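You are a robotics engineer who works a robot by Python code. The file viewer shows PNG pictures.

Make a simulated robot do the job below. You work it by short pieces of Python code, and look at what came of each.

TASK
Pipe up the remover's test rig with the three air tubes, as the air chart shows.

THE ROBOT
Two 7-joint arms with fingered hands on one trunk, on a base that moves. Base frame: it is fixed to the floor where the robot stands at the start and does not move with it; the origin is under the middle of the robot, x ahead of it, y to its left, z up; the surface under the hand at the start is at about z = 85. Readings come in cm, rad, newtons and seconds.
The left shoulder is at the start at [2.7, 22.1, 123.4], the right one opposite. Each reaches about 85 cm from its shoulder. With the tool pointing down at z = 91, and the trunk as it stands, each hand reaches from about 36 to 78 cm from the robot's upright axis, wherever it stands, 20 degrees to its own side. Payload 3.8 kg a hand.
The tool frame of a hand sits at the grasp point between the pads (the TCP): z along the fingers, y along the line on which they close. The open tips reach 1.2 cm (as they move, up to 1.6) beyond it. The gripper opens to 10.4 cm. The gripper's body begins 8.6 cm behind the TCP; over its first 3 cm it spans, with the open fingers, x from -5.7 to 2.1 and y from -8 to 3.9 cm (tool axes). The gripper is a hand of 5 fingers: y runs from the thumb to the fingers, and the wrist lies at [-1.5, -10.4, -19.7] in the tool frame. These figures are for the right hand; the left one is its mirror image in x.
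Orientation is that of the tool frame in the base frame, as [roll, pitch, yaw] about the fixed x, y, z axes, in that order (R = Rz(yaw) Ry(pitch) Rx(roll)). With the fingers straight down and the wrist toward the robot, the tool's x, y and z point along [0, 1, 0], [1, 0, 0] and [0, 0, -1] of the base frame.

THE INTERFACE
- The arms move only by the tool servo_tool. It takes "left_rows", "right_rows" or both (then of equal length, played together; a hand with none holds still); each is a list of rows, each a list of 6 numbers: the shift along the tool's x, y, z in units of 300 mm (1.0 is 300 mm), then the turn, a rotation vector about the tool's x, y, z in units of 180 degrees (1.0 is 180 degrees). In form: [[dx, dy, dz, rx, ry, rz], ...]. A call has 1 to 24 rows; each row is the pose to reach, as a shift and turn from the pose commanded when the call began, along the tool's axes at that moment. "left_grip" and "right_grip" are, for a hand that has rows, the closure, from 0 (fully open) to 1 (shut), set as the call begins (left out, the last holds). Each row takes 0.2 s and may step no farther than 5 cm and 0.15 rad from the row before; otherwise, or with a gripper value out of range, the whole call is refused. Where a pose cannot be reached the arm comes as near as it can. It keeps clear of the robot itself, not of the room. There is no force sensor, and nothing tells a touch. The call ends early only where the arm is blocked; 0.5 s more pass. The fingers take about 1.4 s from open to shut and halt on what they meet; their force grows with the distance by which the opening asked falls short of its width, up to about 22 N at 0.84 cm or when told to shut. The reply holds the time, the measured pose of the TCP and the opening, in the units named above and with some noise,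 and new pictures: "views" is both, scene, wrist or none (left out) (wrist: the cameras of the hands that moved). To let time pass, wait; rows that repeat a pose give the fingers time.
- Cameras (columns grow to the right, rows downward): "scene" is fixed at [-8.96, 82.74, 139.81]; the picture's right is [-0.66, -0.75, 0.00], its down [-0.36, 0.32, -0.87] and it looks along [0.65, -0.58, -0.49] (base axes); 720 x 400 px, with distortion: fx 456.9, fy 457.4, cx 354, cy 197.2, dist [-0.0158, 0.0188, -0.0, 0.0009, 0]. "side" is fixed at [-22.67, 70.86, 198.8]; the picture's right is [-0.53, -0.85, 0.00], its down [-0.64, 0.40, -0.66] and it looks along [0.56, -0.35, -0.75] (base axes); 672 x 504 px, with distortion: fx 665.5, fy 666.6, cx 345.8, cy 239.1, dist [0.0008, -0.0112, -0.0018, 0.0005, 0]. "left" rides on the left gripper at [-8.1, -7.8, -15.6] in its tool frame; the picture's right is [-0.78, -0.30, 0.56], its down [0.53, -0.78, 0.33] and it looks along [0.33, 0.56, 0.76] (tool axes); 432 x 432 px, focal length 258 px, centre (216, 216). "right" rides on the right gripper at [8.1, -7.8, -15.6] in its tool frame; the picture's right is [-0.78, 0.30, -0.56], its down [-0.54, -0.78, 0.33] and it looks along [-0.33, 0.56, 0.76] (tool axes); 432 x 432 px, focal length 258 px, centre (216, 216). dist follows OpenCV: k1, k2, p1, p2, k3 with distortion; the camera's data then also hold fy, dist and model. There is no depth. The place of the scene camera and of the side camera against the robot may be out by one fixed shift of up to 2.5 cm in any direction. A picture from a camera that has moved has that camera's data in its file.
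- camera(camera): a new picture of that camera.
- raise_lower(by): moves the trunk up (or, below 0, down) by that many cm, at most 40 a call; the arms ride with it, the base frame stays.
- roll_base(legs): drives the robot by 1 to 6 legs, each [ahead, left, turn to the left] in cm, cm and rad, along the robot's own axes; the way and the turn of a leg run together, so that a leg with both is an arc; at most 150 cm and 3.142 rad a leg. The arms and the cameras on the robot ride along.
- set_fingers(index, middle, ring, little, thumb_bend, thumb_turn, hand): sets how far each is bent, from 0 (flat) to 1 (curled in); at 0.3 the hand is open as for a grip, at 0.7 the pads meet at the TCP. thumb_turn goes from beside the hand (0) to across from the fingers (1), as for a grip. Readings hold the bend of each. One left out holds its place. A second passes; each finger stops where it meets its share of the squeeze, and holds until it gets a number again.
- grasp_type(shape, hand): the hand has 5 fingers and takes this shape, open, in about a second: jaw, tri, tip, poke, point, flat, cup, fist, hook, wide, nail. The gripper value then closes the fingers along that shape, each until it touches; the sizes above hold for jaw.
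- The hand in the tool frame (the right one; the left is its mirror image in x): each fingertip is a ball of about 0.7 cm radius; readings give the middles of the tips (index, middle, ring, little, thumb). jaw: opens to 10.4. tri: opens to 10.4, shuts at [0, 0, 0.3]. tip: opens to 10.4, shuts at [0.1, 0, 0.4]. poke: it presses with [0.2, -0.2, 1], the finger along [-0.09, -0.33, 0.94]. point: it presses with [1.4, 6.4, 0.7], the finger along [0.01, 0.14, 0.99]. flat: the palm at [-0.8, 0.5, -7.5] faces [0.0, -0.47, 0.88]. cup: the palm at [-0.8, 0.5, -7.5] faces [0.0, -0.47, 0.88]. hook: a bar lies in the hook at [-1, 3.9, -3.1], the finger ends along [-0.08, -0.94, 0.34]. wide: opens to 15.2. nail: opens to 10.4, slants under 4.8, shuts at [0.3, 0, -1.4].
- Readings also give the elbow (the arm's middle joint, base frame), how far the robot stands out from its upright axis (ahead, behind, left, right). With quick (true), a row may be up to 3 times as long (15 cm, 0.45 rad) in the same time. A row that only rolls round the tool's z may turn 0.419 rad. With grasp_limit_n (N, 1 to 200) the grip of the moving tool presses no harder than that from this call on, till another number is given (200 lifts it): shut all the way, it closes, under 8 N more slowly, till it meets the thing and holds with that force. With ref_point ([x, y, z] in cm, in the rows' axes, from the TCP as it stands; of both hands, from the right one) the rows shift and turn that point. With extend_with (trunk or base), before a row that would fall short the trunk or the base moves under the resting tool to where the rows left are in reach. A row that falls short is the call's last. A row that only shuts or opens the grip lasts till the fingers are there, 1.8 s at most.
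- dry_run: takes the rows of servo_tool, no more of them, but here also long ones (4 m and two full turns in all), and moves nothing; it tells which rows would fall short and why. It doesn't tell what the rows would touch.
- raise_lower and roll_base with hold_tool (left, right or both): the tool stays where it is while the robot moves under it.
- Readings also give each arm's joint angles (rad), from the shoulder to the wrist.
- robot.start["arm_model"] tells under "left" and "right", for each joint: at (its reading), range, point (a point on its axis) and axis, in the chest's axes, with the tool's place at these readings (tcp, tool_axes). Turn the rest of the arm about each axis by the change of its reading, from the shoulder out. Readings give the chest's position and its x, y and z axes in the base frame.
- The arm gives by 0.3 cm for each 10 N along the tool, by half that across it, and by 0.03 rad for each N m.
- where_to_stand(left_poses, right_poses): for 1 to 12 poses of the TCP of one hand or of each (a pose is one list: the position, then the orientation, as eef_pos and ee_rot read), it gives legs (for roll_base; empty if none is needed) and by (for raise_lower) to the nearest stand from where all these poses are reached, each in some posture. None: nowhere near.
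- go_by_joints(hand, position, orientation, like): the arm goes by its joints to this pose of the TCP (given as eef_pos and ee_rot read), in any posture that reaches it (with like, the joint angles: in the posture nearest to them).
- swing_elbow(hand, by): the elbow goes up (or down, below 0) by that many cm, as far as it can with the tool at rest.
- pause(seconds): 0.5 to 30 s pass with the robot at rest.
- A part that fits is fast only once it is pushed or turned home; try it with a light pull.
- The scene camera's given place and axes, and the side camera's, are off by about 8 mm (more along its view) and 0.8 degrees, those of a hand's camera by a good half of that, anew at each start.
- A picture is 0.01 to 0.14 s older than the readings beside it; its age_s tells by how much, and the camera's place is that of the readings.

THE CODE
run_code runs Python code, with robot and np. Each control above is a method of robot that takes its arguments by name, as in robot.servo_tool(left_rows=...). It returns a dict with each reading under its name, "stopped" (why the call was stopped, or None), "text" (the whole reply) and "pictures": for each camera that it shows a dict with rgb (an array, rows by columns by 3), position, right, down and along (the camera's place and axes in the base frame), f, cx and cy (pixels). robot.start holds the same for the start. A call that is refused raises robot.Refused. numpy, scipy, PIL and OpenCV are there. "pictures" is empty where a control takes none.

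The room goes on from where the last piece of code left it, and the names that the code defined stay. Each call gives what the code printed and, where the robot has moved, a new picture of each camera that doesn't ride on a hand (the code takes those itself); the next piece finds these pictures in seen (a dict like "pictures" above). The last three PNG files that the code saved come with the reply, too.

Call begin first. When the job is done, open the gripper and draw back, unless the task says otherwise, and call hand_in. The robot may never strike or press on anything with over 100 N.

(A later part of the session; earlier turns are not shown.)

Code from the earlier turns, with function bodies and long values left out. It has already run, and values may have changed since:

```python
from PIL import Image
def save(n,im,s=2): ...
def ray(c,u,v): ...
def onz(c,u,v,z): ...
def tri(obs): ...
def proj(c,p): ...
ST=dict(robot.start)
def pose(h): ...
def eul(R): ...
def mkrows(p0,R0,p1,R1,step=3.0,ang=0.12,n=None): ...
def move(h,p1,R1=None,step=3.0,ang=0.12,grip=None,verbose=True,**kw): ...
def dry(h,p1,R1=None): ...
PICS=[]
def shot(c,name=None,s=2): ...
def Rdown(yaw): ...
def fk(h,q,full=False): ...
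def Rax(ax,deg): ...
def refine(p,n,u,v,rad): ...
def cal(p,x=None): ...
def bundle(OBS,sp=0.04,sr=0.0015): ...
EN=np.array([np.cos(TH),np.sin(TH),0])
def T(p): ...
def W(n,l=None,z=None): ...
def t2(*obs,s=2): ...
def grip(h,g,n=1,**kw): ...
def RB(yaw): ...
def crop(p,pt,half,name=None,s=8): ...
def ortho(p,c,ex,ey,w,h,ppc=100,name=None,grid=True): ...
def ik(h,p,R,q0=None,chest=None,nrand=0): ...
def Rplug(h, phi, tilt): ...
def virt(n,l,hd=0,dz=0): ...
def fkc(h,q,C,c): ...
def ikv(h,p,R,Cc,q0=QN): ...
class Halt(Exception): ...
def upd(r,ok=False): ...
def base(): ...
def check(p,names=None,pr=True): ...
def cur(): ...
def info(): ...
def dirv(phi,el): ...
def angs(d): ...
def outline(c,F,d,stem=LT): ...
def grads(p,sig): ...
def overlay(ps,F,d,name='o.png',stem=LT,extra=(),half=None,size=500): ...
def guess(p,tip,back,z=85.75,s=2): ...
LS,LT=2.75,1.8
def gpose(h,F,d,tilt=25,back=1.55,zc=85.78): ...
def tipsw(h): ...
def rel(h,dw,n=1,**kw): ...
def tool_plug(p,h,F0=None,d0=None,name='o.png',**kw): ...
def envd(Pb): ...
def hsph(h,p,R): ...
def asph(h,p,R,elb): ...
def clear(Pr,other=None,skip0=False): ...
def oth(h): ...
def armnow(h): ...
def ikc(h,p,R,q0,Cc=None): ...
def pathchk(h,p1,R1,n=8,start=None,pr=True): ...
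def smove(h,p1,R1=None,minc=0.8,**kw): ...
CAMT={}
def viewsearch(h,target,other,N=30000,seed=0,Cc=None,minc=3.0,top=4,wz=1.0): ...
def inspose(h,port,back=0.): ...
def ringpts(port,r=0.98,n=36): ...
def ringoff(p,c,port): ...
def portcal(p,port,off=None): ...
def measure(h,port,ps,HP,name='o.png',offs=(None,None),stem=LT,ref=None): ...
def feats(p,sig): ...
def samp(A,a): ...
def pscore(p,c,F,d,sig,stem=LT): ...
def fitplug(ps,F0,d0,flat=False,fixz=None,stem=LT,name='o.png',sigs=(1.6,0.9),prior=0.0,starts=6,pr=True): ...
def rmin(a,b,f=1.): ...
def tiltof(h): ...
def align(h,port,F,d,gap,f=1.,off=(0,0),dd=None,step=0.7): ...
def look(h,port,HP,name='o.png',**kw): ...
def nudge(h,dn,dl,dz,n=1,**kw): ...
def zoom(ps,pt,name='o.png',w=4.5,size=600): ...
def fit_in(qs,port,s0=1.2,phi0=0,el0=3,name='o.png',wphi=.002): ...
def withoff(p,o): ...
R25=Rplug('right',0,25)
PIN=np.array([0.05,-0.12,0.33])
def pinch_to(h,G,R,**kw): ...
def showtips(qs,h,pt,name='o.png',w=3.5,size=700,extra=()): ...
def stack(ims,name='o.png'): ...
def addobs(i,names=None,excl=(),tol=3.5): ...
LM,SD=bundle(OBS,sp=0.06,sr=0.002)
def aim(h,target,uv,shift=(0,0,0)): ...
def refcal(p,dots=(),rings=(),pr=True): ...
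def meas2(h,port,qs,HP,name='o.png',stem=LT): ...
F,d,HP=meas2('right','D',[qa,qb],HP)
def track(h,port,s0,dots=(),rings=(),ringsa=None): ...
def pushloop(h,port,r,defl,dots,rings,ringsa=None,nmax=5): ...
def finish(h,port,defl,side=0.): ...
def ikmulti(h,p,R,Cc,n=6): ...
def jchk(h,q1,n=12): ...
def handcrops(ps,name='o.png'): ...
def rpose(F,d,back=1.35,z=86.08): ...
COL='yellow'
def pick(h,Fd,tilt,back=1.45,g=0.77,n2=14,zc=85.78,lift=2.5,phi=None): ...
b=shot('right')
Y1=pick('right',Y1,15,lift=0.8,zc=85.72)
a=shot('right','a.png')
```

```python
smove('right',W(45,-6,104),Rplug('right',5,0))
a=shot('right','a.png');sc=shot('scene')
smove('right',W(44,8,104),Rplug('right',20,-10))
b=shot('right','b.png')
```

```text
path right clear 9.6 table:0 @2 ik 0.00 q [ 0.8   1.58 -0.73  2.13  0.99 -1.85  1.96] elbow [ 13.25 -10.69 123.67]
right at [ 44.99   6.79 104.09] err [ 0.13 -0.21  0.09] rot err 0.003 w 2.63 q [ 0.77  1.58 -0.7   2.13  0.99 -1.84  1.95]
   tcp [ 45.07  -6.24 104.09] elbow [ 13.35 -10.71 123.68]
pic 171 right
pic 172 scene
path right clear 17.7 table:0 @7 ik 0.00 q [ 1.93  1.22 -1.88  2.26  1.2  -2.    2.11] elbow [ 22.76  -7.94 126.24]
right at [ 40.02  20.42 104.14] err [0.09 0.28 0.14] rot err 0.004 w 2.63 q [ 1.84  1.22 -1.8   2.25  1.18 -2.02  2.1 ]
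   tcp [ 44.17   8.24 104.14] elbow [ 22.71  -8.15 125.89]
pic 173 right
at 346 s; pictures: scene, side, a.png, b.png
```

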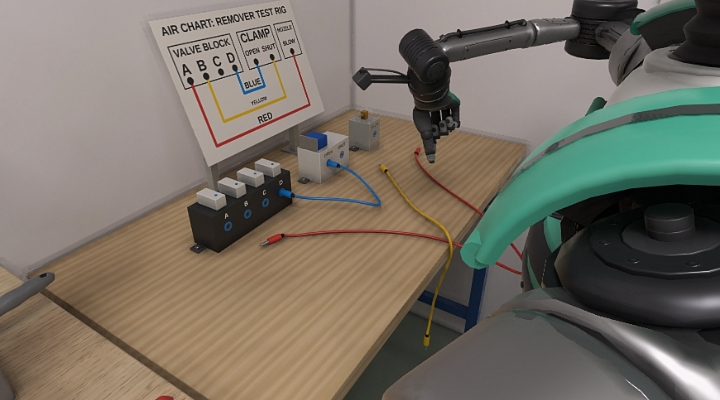

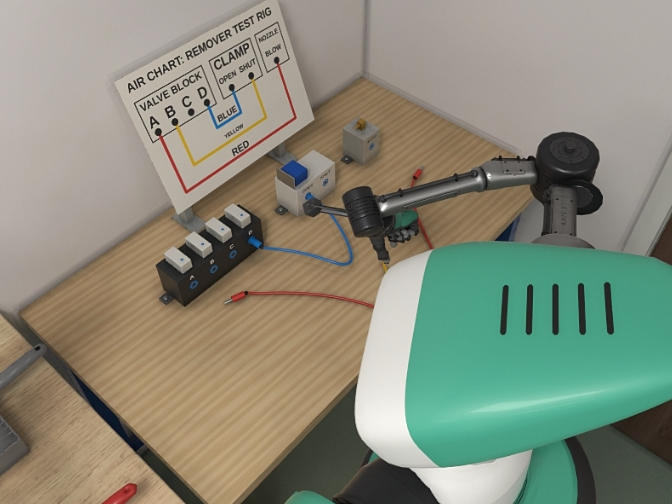

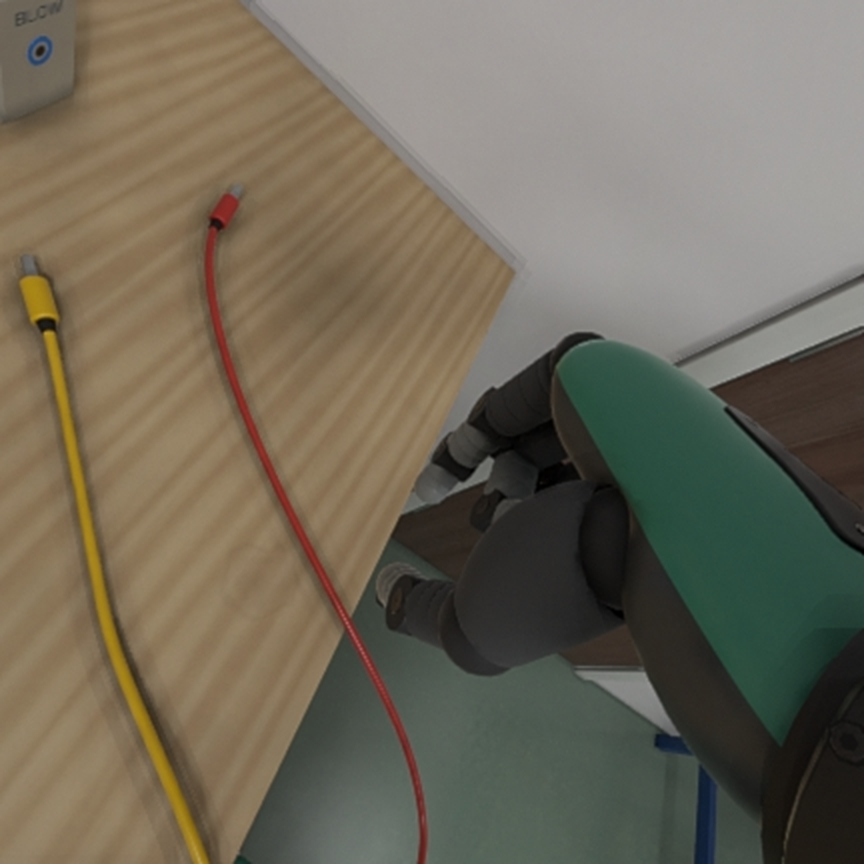

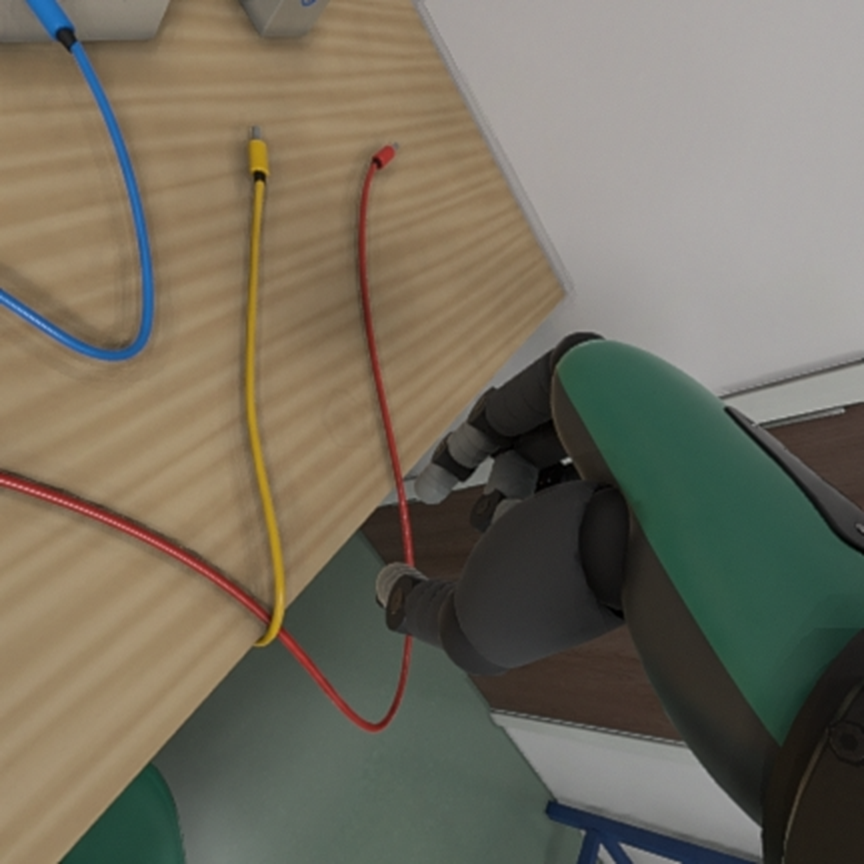

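```python
print(t2((173,375,728),s=2) if False else T(onz(cal(b),187,364,80)),T(onz(cal(b),187,364,76)))
smove('right',W(54,10,102),Rplug('right',0,5))
r=upd(robot.roll_base(legs=[[0,-17,0],[8,0,0]]));print(base());info()
pI=LM['SHUT']+W(-2.2,0,.4);RI=Rplug('right',0,-2)
q,e,el=ikc('right',pI,RI,np.array(ST['right_joint angles']));print(q,e,el)
V=viewsearch('left',LM['SHUT']-1.5*EN,asph('right',pI,RI,el),minc=3.5,top=6)
```

```text
[23.64  5.08 80.  ] [20.7   3.65 76.  ]
path right clear 16.0 table:0 @7 ik 0.00 q [ 1.75  0.97 -1.78  1.91  1.14 -1.91  2.48] elbow [ 28.93  -3.85 125.6 ]
right at [ 48.89  24.61 102.05] err [-0.06 -0.28  0.05] rot err 0.010 w 2.63 q [ 1.74  0.98 -1.78  1.91  1.14 -1.91  2.47]
   tcp [ 53.86   9.75 102.05] elbow [ 28.96  -4.21 125.62]
[15.43 23.69  0.61]
   left tcp [ 79.94  53.16 122.84] elbow [ 32.57  71.14 119.74] w 3.17
   right tcp [ 61.97  -6.86 101.95] elbow [ 37.01 -20.88 125.17] w 2.63
[ 1.51  0.57 -1.83  1.1   1.1  -1.63  2.18] 0.0010810582179935399 [ 44.18 -11.27 120.34]
cost 26.4 tcp [62.62 -5.75 94.08] cam [65.35 13.35 94.36] z [ 0.46 -0.88 -0.08] y [-0.66 -0.28 -0.7 ] q [ 1.31 -0.05 -1.78  1.09  2.37 -0.42  2.92] el [ 45.44  41.94 114.52]
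cost 29.0 tcp [62.98 -3.96 97.13] cam [61.78 15.04 94.01] z [ 0.57 -0.81 -0.14] y [-0.79 -0.5  -0.35] q [ 0.82 -0.04 -1.03  1.2   1.58 -0.77 -2.82] el [ 39.24  42.5  104.21]
cost 29.1 tcp [64.32 -2.83 93.41] cam [64.29 16.46 93.17] z [ 0.58 -0.81 -0.1 ] y [-0.66 -0.39 -0.64] q [ 1.37  0.02 -1.89  1.19  2.58 -0.26  2.92] el [ 46.16  44.05 116.  ]
cost 30.8 tcp [62.49 -4.15 97.76] cam [60.39 14.81 94.87] z [ 0.66 -0.75 -0.  ] y [-0.62 -0.54 -0.57] q [ 0.91  0.07 -1.29  1.37  1.34 -0.45 -2.61] el [ 40.79  45.34 105.65]
cost 31.5 tcp [62.34 -0.8  91.83] cam [66.34 17.67 95.75] z [ 0.4  -0.91 -0.11] y [-0.49 -0.11 -0.87] q [ 0.45 -0.32 -0.51  1.28  0.69 -1.25  2.79] el [ 30.93  35.56 100.01]
cost 34.7 tcp [ 80.15  12.37 103.02] cam [67.72 24.36 94.42] z [ 0.84 -0.53 -0.13] y [-0.45 -0.81  0.38] q [ 1.03  0.25 -1.19  1.04 -0.11  0.51 -0.1 ] el [ 42.57  50.76 108.74]
at 350 s; pictures: scene, side
```

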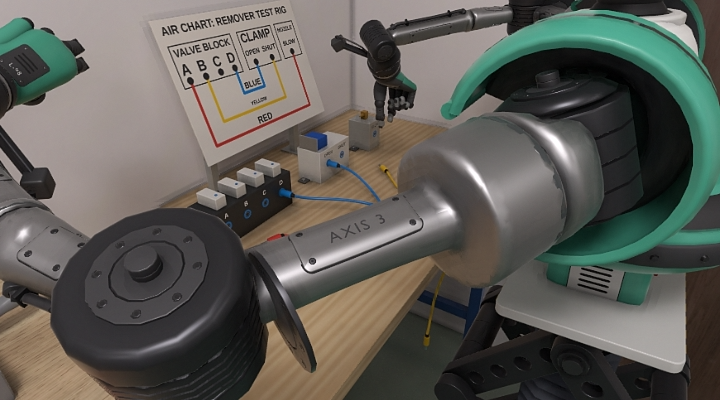

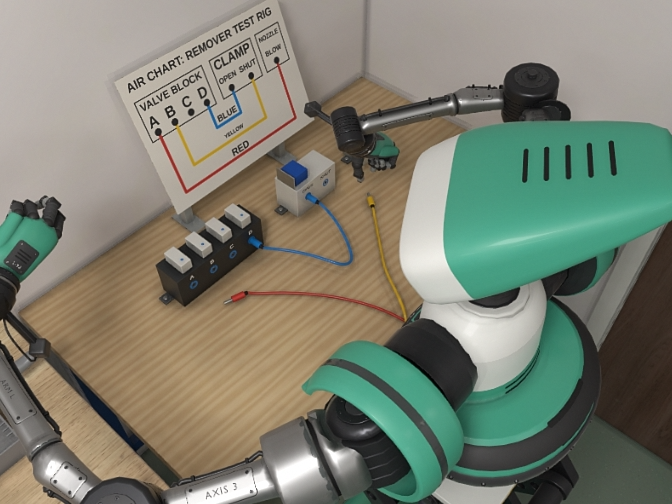

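```python
RV=PICS[87]['tR']
def camto(h,cb,target,uv,R=None):
    cp,cR=CAMT[h];R=pose(h)[1] if R is None else R;c=W(cb)
    a=R@cR@np.array([(uv[0]-216)/258.3,(uv[1]-216)/258.3,1]);a/=np.linalg.norm(a);b=target-c;b/=np.linalg.norm(b)
    R1=rmin(a,b)@R;return c-R1@cp,R1
pv,Rv=camto('left',(61,22,98.7),LM['SHUT']-2*EN,(365,75),RV);print(T(pv),clear(hsph('left',pv,Rv),asph('right',pI,RI,el)))
smove('left',pv+W(-2,14,8),Rv);smove('left',pv,Rv)
upd(robot.swing_elbow(hand='right',by=-8))
upd(robot.grasp_type(shape='tri',hand='right'));grip('right',0.75)
smove('right',W(64,-12,95),Rplug('right',-30,0))
a=shot('right','a.png');b=shot('left','b.png')
Y1=fitplug([PICS[171],a],*guess(PICS[171],(28,256),(48,332),z=85.8),flat=True,fixz=85.8,name='c.png')
```

```text
[ 76.83  12.31 103.97] (np.float64(2.5278635749321925), 'other(np.int64(1), np.int64(4))')
path left clear 11.4 nbitems:12 @8 ik 0.00 q [ 1.24  0.87 -1.34  1.81 -0.55  0.05  0.8 ] elbow [ 37.59  66.75 116.88]
left at [ 63.99  46.22 112.1 ] err [-0.32 -0.22  0.13] rot err 0.006 w 3.17 q [ 1.23  0.88 -1.33  1.82 -0.58  0.04  0.83]
   tcp [ 74.46  26.19 112.1 ] elbow [ 37.48  67.02 116.82]
path left clear 6.7 nbitems:12 @7 ik 0.00 q [ 1.08  0.4  -1.33  1.46 -0.71 -0.05  0.73] elbow [ 42.39  55.01 110.41]
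left at [ 70.18  33.61 103.76] err [-0.01  0.03 -0.21] rot err 0.004 w 3.17 q [ 1.08  0.41 -1.33  1.46 -0.68 -0.05  0.7 ]
   tcp [ 76.83  12.35 103.76] elbow [ 42.4   55.17 110.63]
right w 2.8 bend [0.62, 0.61, 0.95, 0.97, 0.59, 1.0]
path right clear 8.6 other(np.int64(4), np.int64(1)) @7 ik 0.00 q [ 1.45  0.84 -1.58  1.43  1.18 -2.    2.65] elbow [ 39.56 -18.08 120.04]
right at [64.8   6.67 94.98] err [ 0.02  0.04 -0.02] rot err 0.005 w 2.53 q [ 1.45  0.84 -1.59  1.42  1.19 -1.98  2.64]
   tcp [ 64.03 -11.96  94.98] elbow [ 39.71 -17.72 120.32]
pic 174 right
pic 175 left
plug F [ 66.6  -14.05  85.8 ] phi,el [-37.11   0.  ] score 0.629
at 361 s; pictures: scene, side, a.png, b.png, c.png
```

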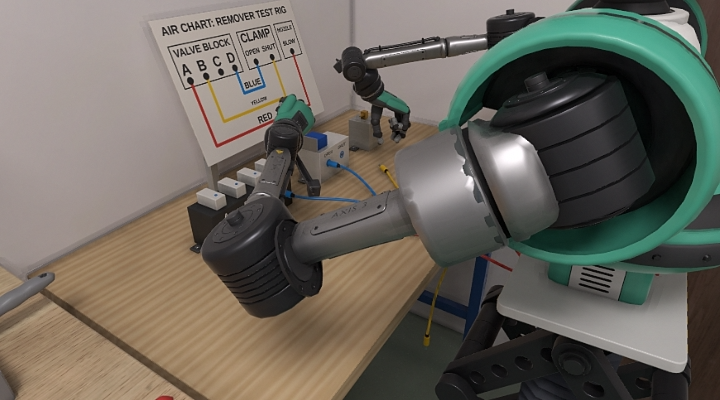

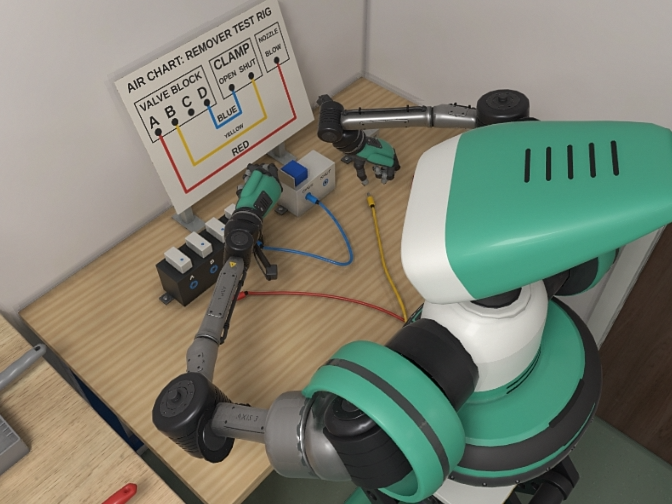

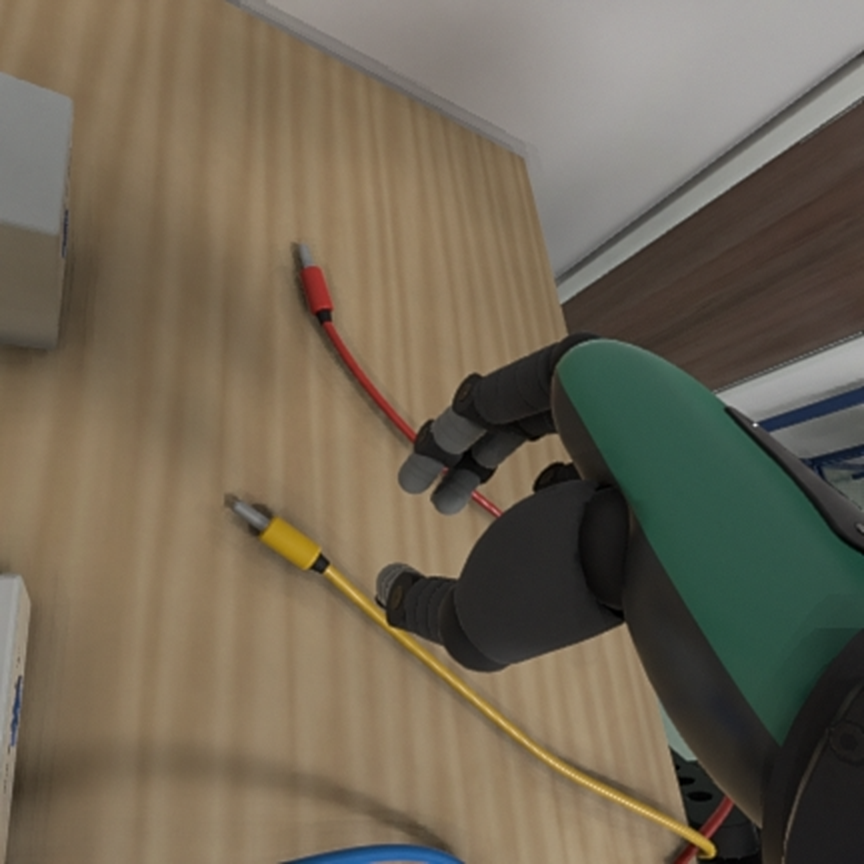

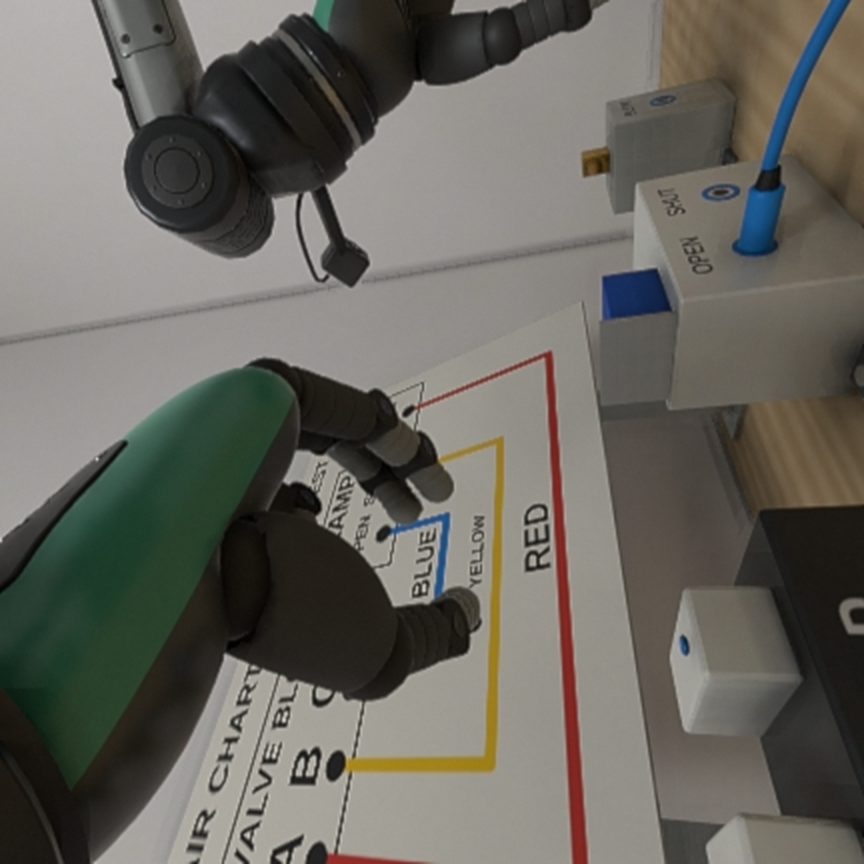

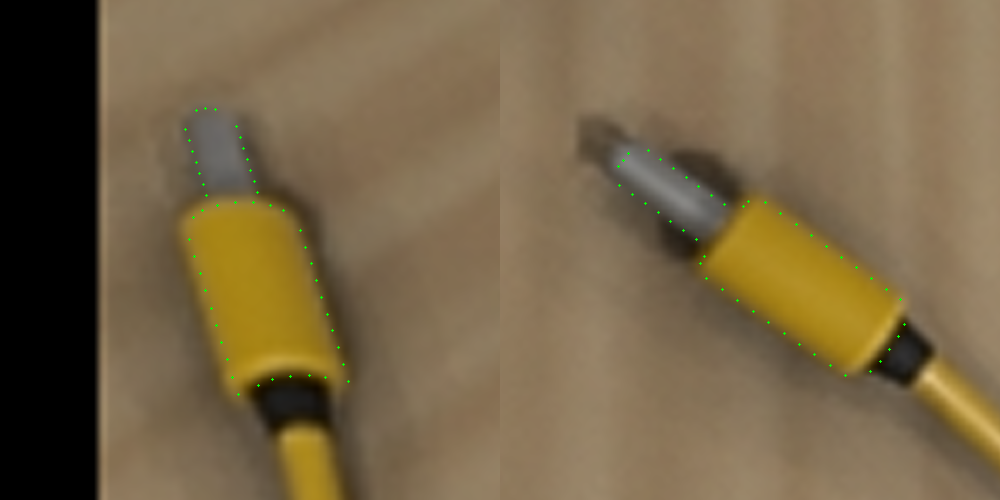

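```python
print(Y1, COL, PIN, LT)
a=shot('right');b=shot('left');s=shot('side')
Image.fromarray(np.hstack([a['rgb'],b['rgb']])).resize((1728,864)).save('a.png')
Image.fromarray(s['rgb']).resize((1344,1008)).save('b.png')
```

```text
(array([67.85,  5.4 , 85.8 ]), array([ 0.94, -0.35,  0.  ])) yellow [ 0.05 -0.12  0.33] 1.8
pic 176 right
pic 177 left
pic 178 side
at 361 s; pictures: a.png, b.png
```

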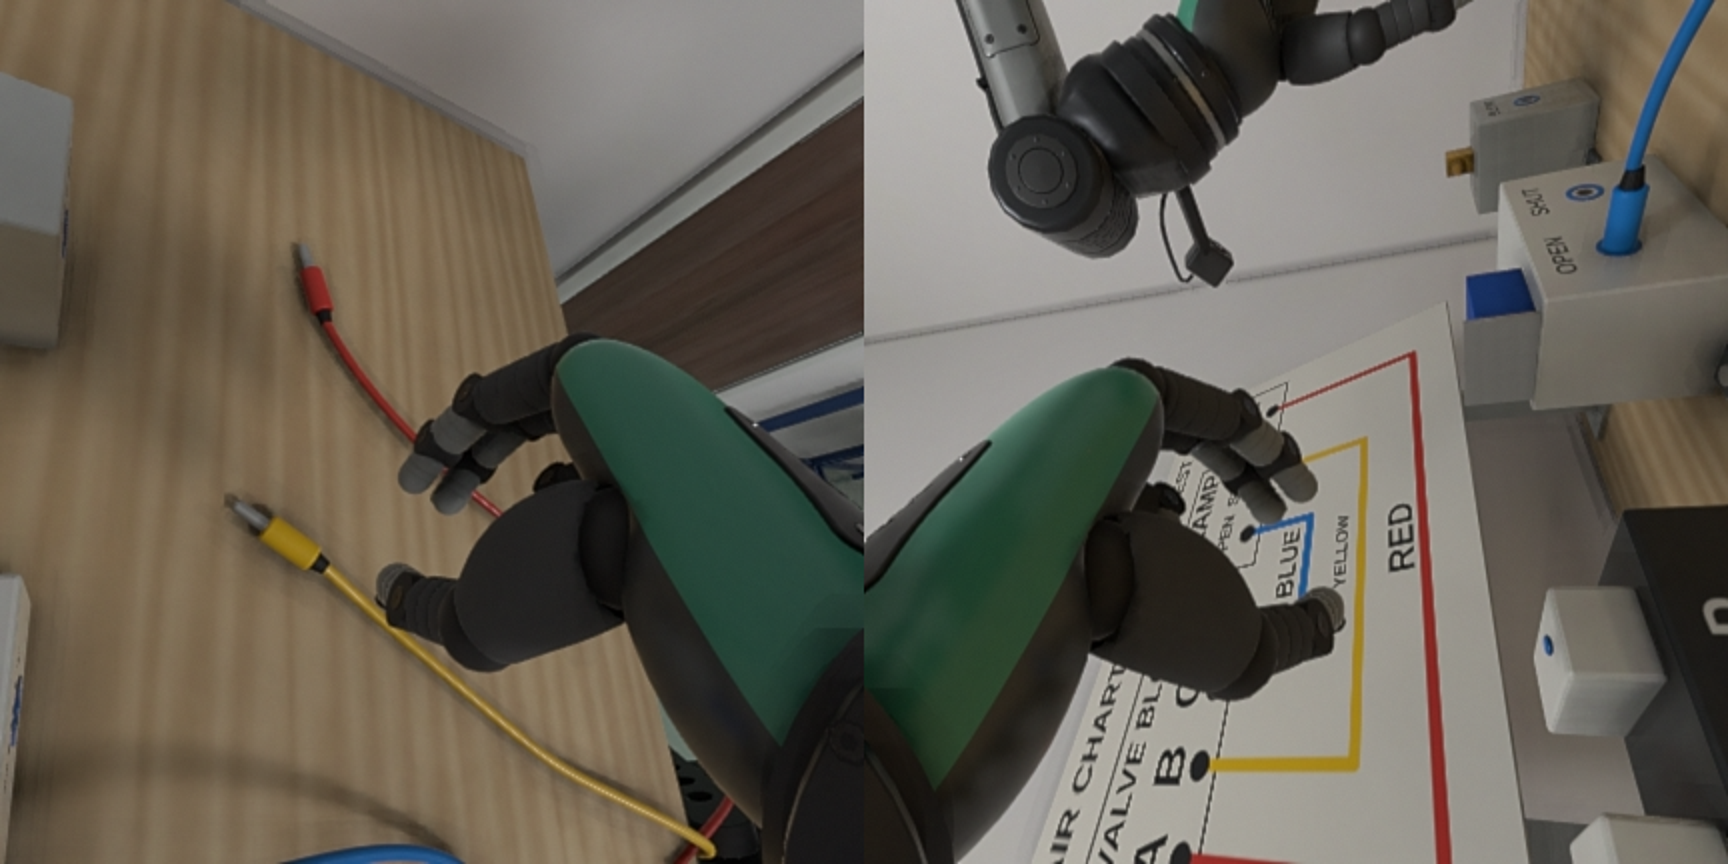

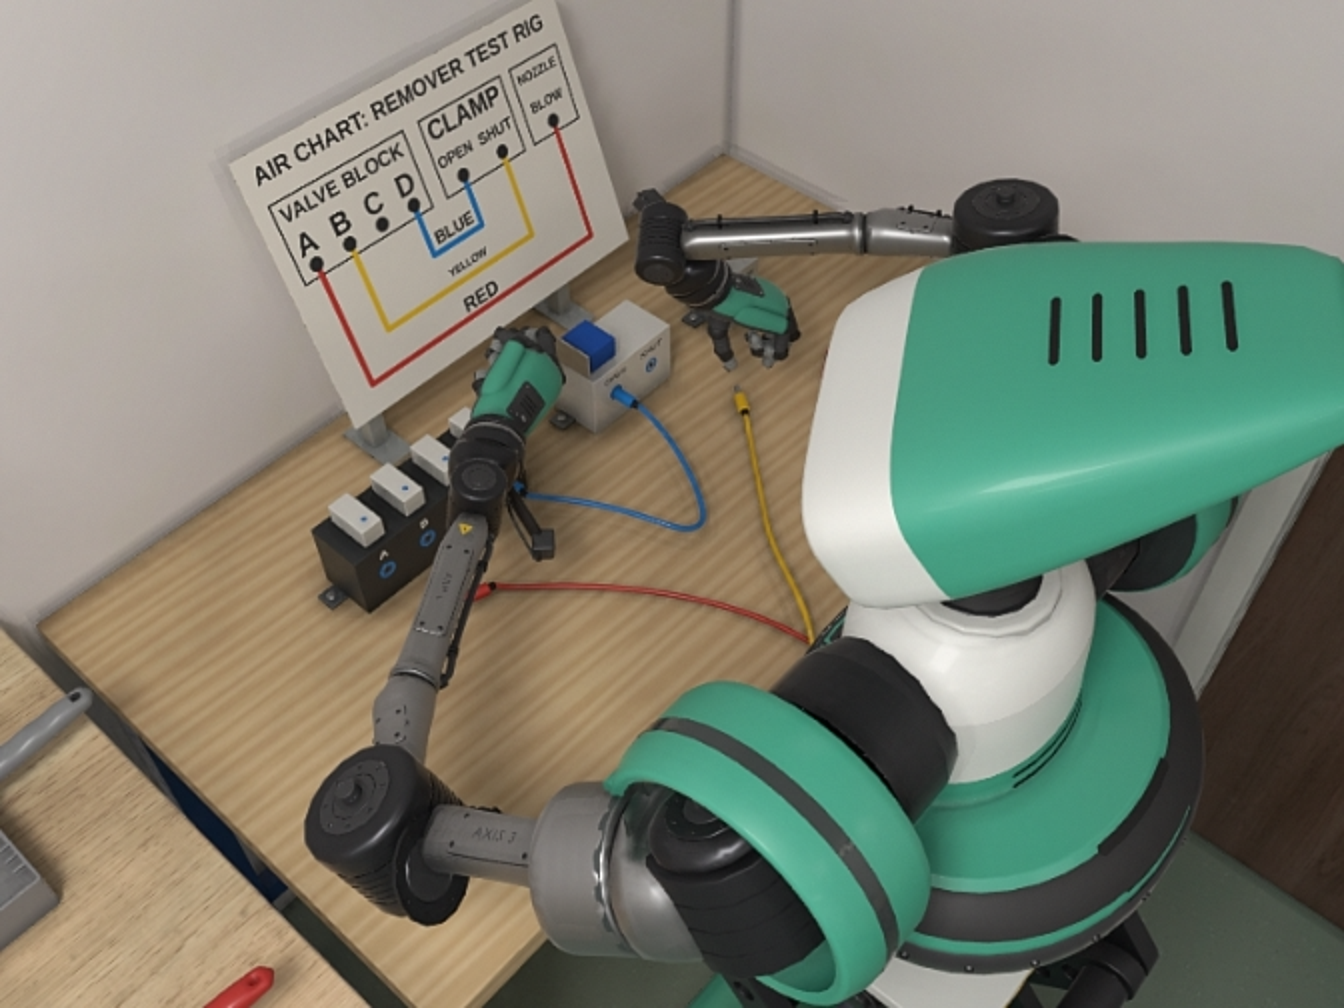

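```python
print(ST['right_joint angles'],T(ST['right_elbow']),T(ST['left_elbow']))
print({k:T(v) for k,v in LM.items()})
```

```text
[1.452, 0.841, -1.592, 1.419, 1.187, -1.984, 2.644] [ 39.71 -17.72 120.32] [ 42.33  55.04 110.32]
{'A': array([75.33, 31.88, 89.52]), 'B': array([75.33, 26.48, 89.53]), 'BLOW': array([ 75.46, -25.17,  89.64]), 'C': array([75.34, 21.08, 89.56]), 'D': array([75.35, 15.69, 89.57]), 'OPEN': array([75.37, -2.2 , 89.59]), 'SHUT': array([75.32, -8.15, 89.68]), 'cA': array([ 92.84,  21.07, 113.02]), 'cB': array([ 92.84,  16.87, 113.04]), 'cC': array([ 92.83,  12.67, 113.  ]), 'cD': array([ 92.8 ,   8.47, 113.04]), 'cN': array([ 92.88, -11.89, 113.03]), 'cO': array([ 92.84,   1.54, 113.02]), 'cS': array([ 92.87,  -4.12, 113.03]), 'vA': array([77.3 , 31.87, 95.9 ]), 'vB': array([77.32, 26.48, 95.88]), 'vC': array([77.33, 21.08, 95.89]), 'vD': array([77.34, 15.69, 95.9 ])}
at 361 s; pictures: none, as the robot has not moved
```

```python
h='right'
pg,Rg=gpose(h,*Y1,tilt=0,back=1.5)
R0=Rplug(h,0,0)
pathchk(h,pg+[0,0,2.2],Rg)
pa=LM['SHUT']+W(-4.7,0,.45)
pathchk(h,pa,R0)
pathchk(h,pa+W(1.5,0,0),R0)
pathchk(h,LM['SHUT']+W(-1.5,0,0),R25)
pathchk(h,LM['BLOW']+W(-3.2,0,.45),R0)
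pathchk(h,LM['BLOW']+W(-1.5,0,0),R25)
print(HP)
zoom([PICS[176],PICS[177]],LM['SHUT'])
```

```text
path right clear 2.8 table:0 @7 ik 0.00 q [ 1.35  0.73 -1.61  1.17  1.18 -1.87  2.68] elbow [ 41.14 -15.31 117.64]
path right clear 2.1 clamp:1 @8 ik 0.00 q [ 1.43  0.69 -1.7   1.31  0.98 -1.7   2.26] elbow [ 42.25 -14.3  119.23]
path right clear 0.6 clamp:1 @8 ik 0.00 q [ 1.43  0.64 -1.7   1.22  0.99 -1.68  2.22] elbow [ 43.01 -13.08 119.14]
path right clear 1.0 clamp:0 @7 ik 0.00 q [ 1.39  0.8  -1.74  1.52  0.68 -1.49  2.65] elbow [ 40.04 -16.97 118.5 ]
path right clear 0.4 nozzle:1 @8 ik 0.00 q [ 1.43  0.84 -1.7   1.03  0.96 -1.44  1.91] elbow [ 39.49 -17.9  119.66]
path right clear 0.8 nozzle:0 @7 ik 0.00 q [ 1.37  1.05 -1.72  1.37  0.69 -1.18  2.39] elbow [ 34.72 -21.99 119.51]
(array([ 0.84, -0.18,  0.51]), array([ 1.  , -0.01, -0.03]))
at 361 s; pictures: o.png
```

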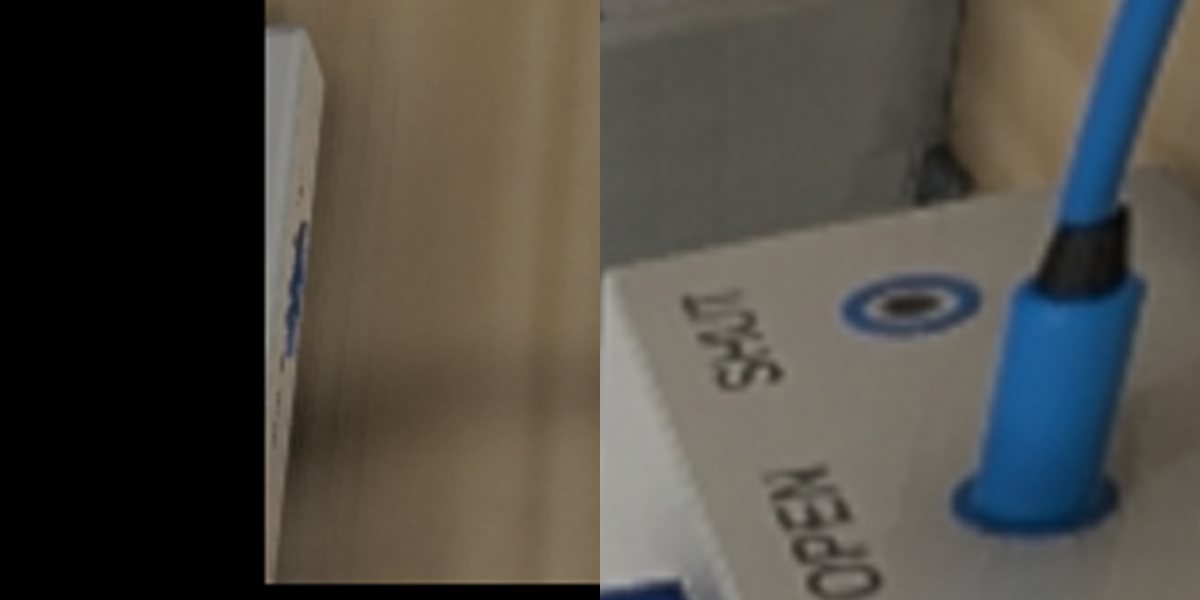

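```python
COL='yellow'
Y1=pick(h,Y1,0,back=1.5,g=0.77,n2=14,zc=85.85,lift=2.5)
import shutil;shutil.copy('o.png','a.png')
move(h,LM['SHUT']+W(-5.2,0,.45),R0,step=1.5,ang=.08)
a=shot(h);b=shot('left')
qb=refcal(b,[],['SHUT'])
F,d,HP=meas2(h,'SHUT',[a,qb],(np.array([1.5,-.2,.5]),np.array([1.,0,0])))
```

```text
right w 2.45 bend [0.61, 0.61, 0.95, 0.96, 0.61, 1.0]
path right clear 2.9 table:0 @7 ik 0.00 q [ 1.35  0.73 -1.61  1.17  1.18 -1.87  2.68] elbow [ 41.13 -15.32 117.67]
right at [66.47  5.98 88.36] err [ 0.03  0.05 -0.01] rot err 0.007 w 2.49 q [ 1.36  0.72 -1.62  1.16  1.19 -1.86  2.68]
   tcp [ 65.44 -13.1   88.36] elbow [ 41.07 -15.24 117.75]
pic 179 right
plug F [ 66.64 -14.18  85.8 ] phi,el [-36.64   0.  ] score 0.665
right at [66.63  5.83 86.77] err [0.11 0.03 0.1 ] rot err 0.005 w 2.49 q [ 1.33  0.7  -1.63  1.12  1.18 -1.83  2.67]
right at [66.38  5.62 86.19] err [-0.14 -0.18  0.02] rot err 0.004 w 2.49 q [ 1.32  0.71 -1.63  1.13  1.17 -1.82  2.67]
pic 180 right
right w 0.77 bend [0.66, 0.66, 0.95, 0.96, 0.66, 1.0]
right w 0.8 bend [0.66, 0.67, 1.0, 1.0, 0.67, 1.0]
right w 0.78 bend [0.66, 0.67, 1.0, 1.0, 0.67, 1.0]
pic 181 right
[[0.91, 1.11, 0.42], [-0.8, 1.09, 0.38], [-2.55, -0.5, -6.48], [-3.73, -0.65, -6.99], [0.04, -1.28, 0.23]] [ 65.24 -13.45  86.2 ]
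moved [0.12 0.08 2.44] tcp [ 65.36 -13.37  88.64] w 0.78
pic 182 right
right at [69.64 12.16 90.19] err [0.09 0.11 0.06] rot err 0.005 w 0.75 q [ 1.45  0.71 -1.71  1.35  0.99 -1.71  2.28]
pic 183 right
pic 184 left
  refcal left ['SHUT'] shift [-0.04 -0.03  0.06] rot [ 0.04 -0.07 -0.05] res [-0.04 -0.03]
plug F [71.63 -8.17 89.83] phi,el [-4.56 -2.5 ] score 0.445
tip-port [-1.89 -0.16  0.08] front-port [-3.69 -0.02  0.16] in tool [1.4  0.1  0.36] [1.   0.08 0.05]
at 370 s; pictures: scene, side, f.png, a.png, o.png
```

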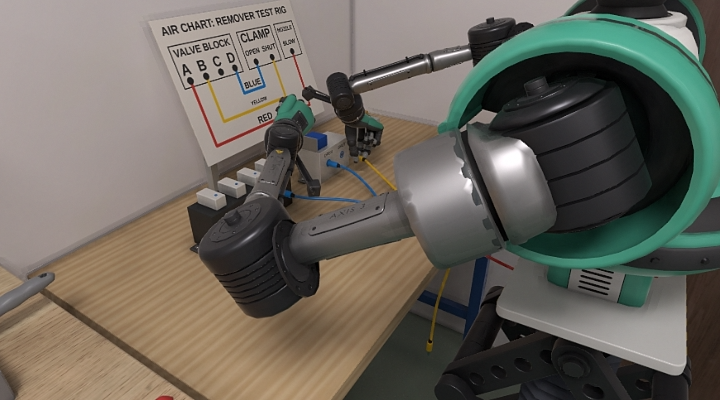

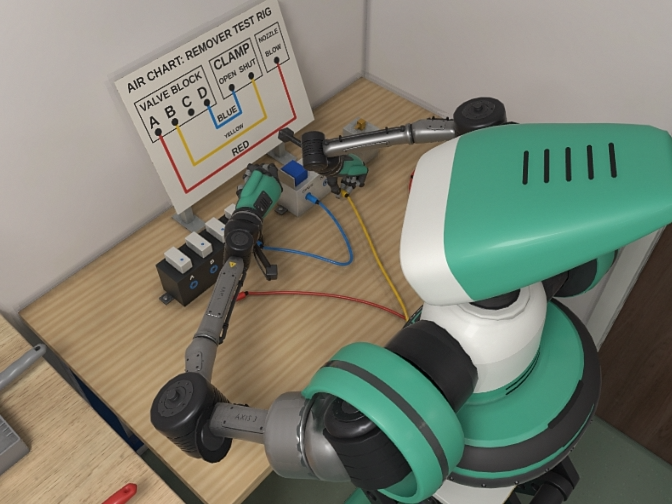

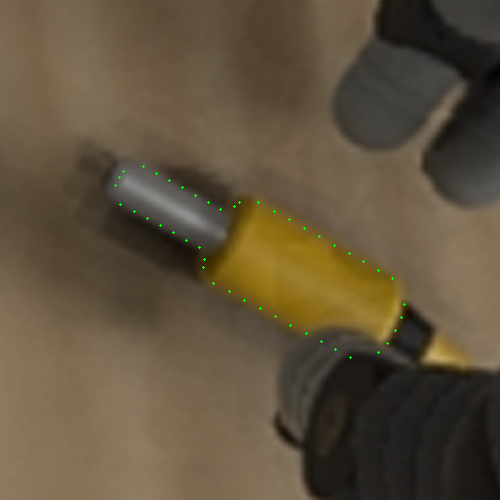

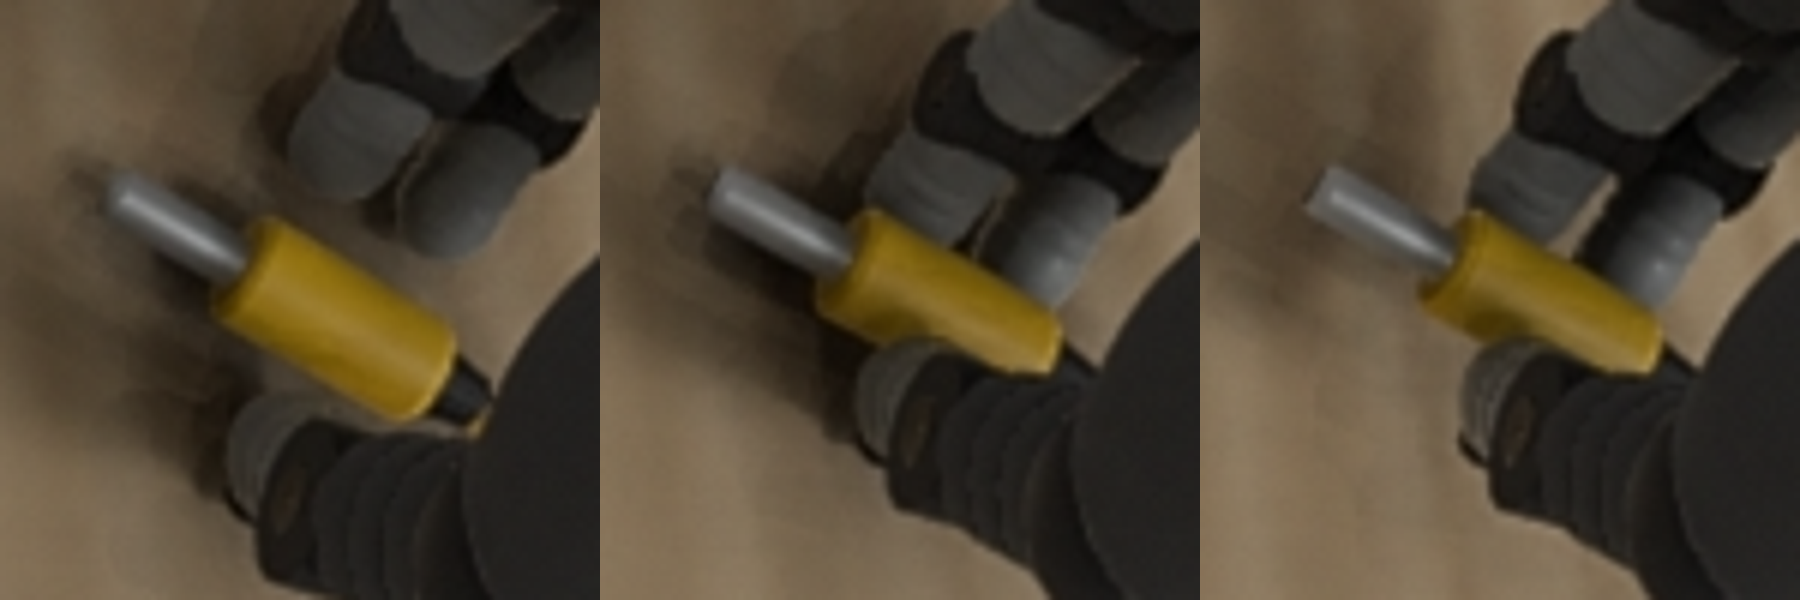

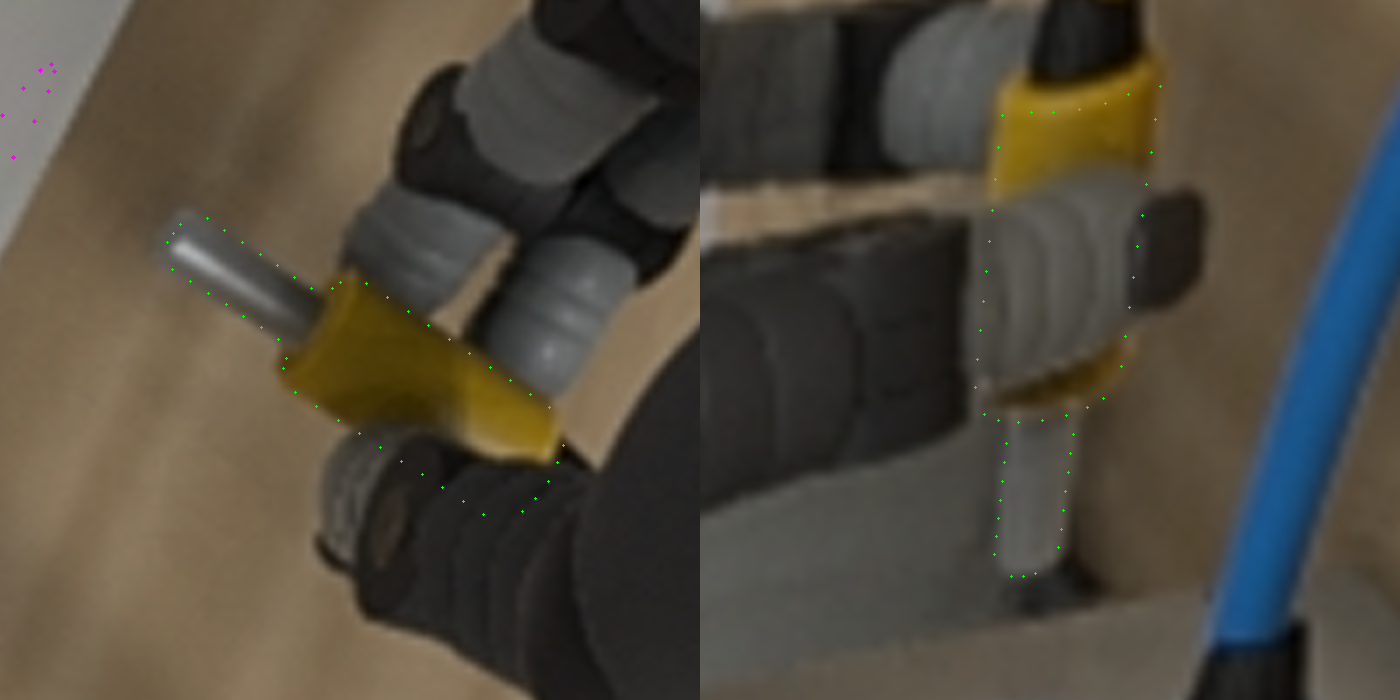

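```python
align(h,'SHUT',F,d,gap=.5,f=.8)
a=shot(h);b=shot('left')
qb=refcal(b,[],['SHUT'])
tp,tR=a['poses'][h]
F,d=fitplug([a,qb],tp+tR@HP[0],tR@HP[1],name=None,prior=.02,starts=2)
overlay([a,qb],F,d,'o.png',LT,extra=list(ringpts('SHUT',n=16))+[LM['SHUT']],size=700)
print('tip-port',T(F+LT*d-LM['SHUT']))
```

```text
right at [70.85 12.39 89.94] err [-0.12 -0.12 -0.06] rot err 0.003 w 0.68 q [ 1.45  0.7  -1.74  1.33  0.96 -1.63  2.24]
tilt 2.1 elbow [ 41.78 -14.46 119.51]
pic 185 right
pic 186 left
  refcal left ['SHUT'] shift [-0.04 -0.03  0.05] rot [ 0.04 -0.06 -0.05] res [-0.04 -0.03]
plug F [72.97 -8.04 89.55] phi,el [-0.74  0.25] score 0.406
tip-port [-0.54  0.09 -0.12]
at 373 s; pictures: scene, side, o.png
```

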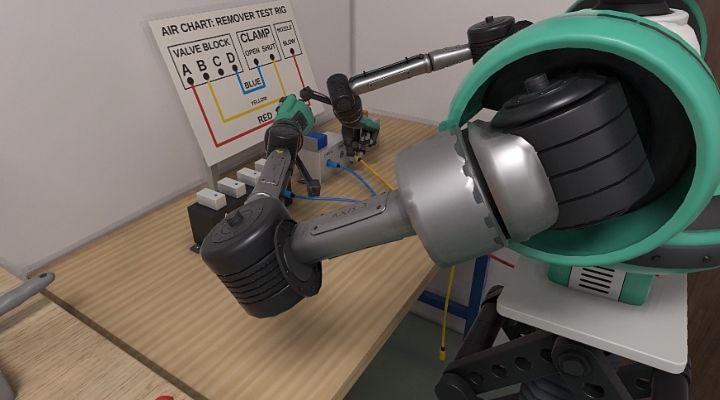

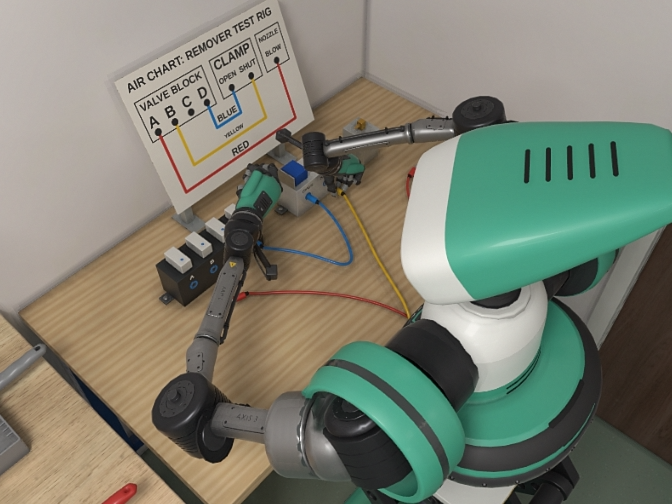

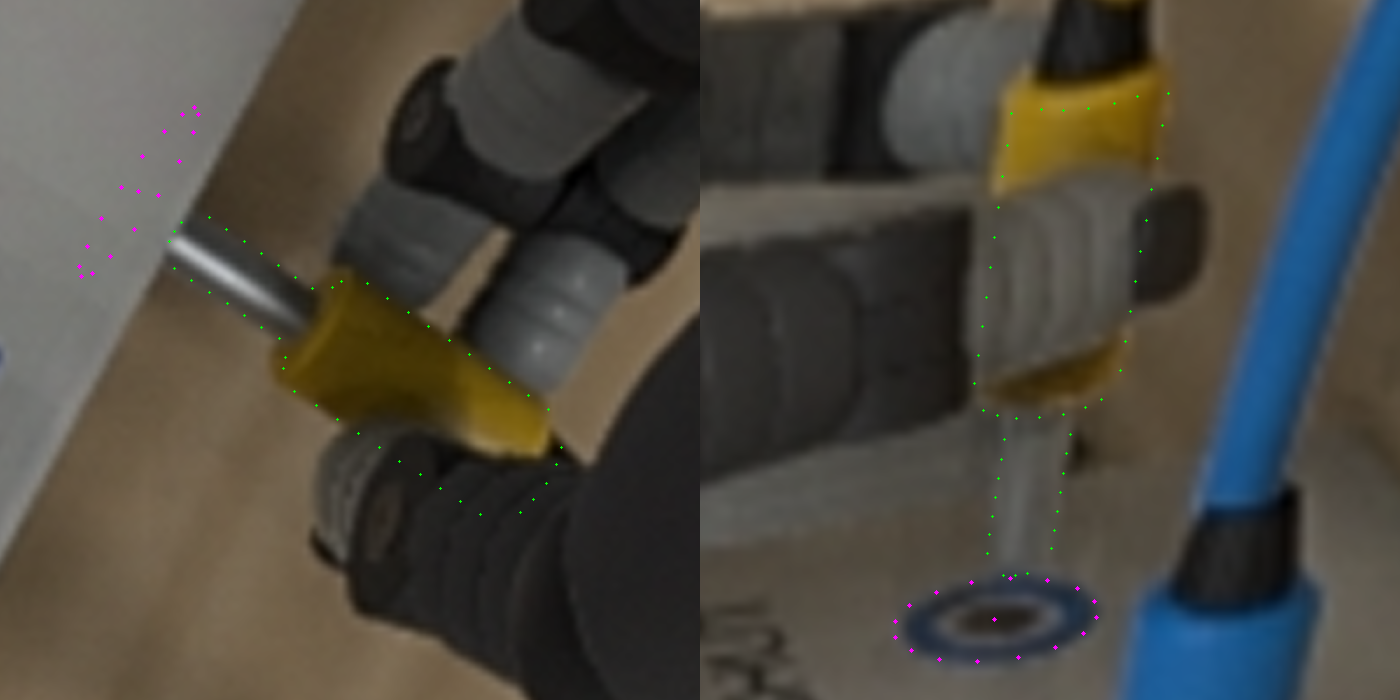

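```python
nudge(h,0.3,-0.03,0.18,n=2)
nudge(h,1.0,0.08,0.0,n=4)
a=shot(h);b=shot('left')
zoom([a,b],LM['SHUT']-1.5*EN,w=3.2,size=700)
```

```text
moved [0.26 0.05 0.06] tcp [71.72 -8.15 90.  ] w 0.67
moved [ 0.78 -0.08  0.21] tcp [72.5  -8.23 90.21] w 0.68
pic 187 right
pic 188 left
at 378 s; pictures: scene, side, o.png
```

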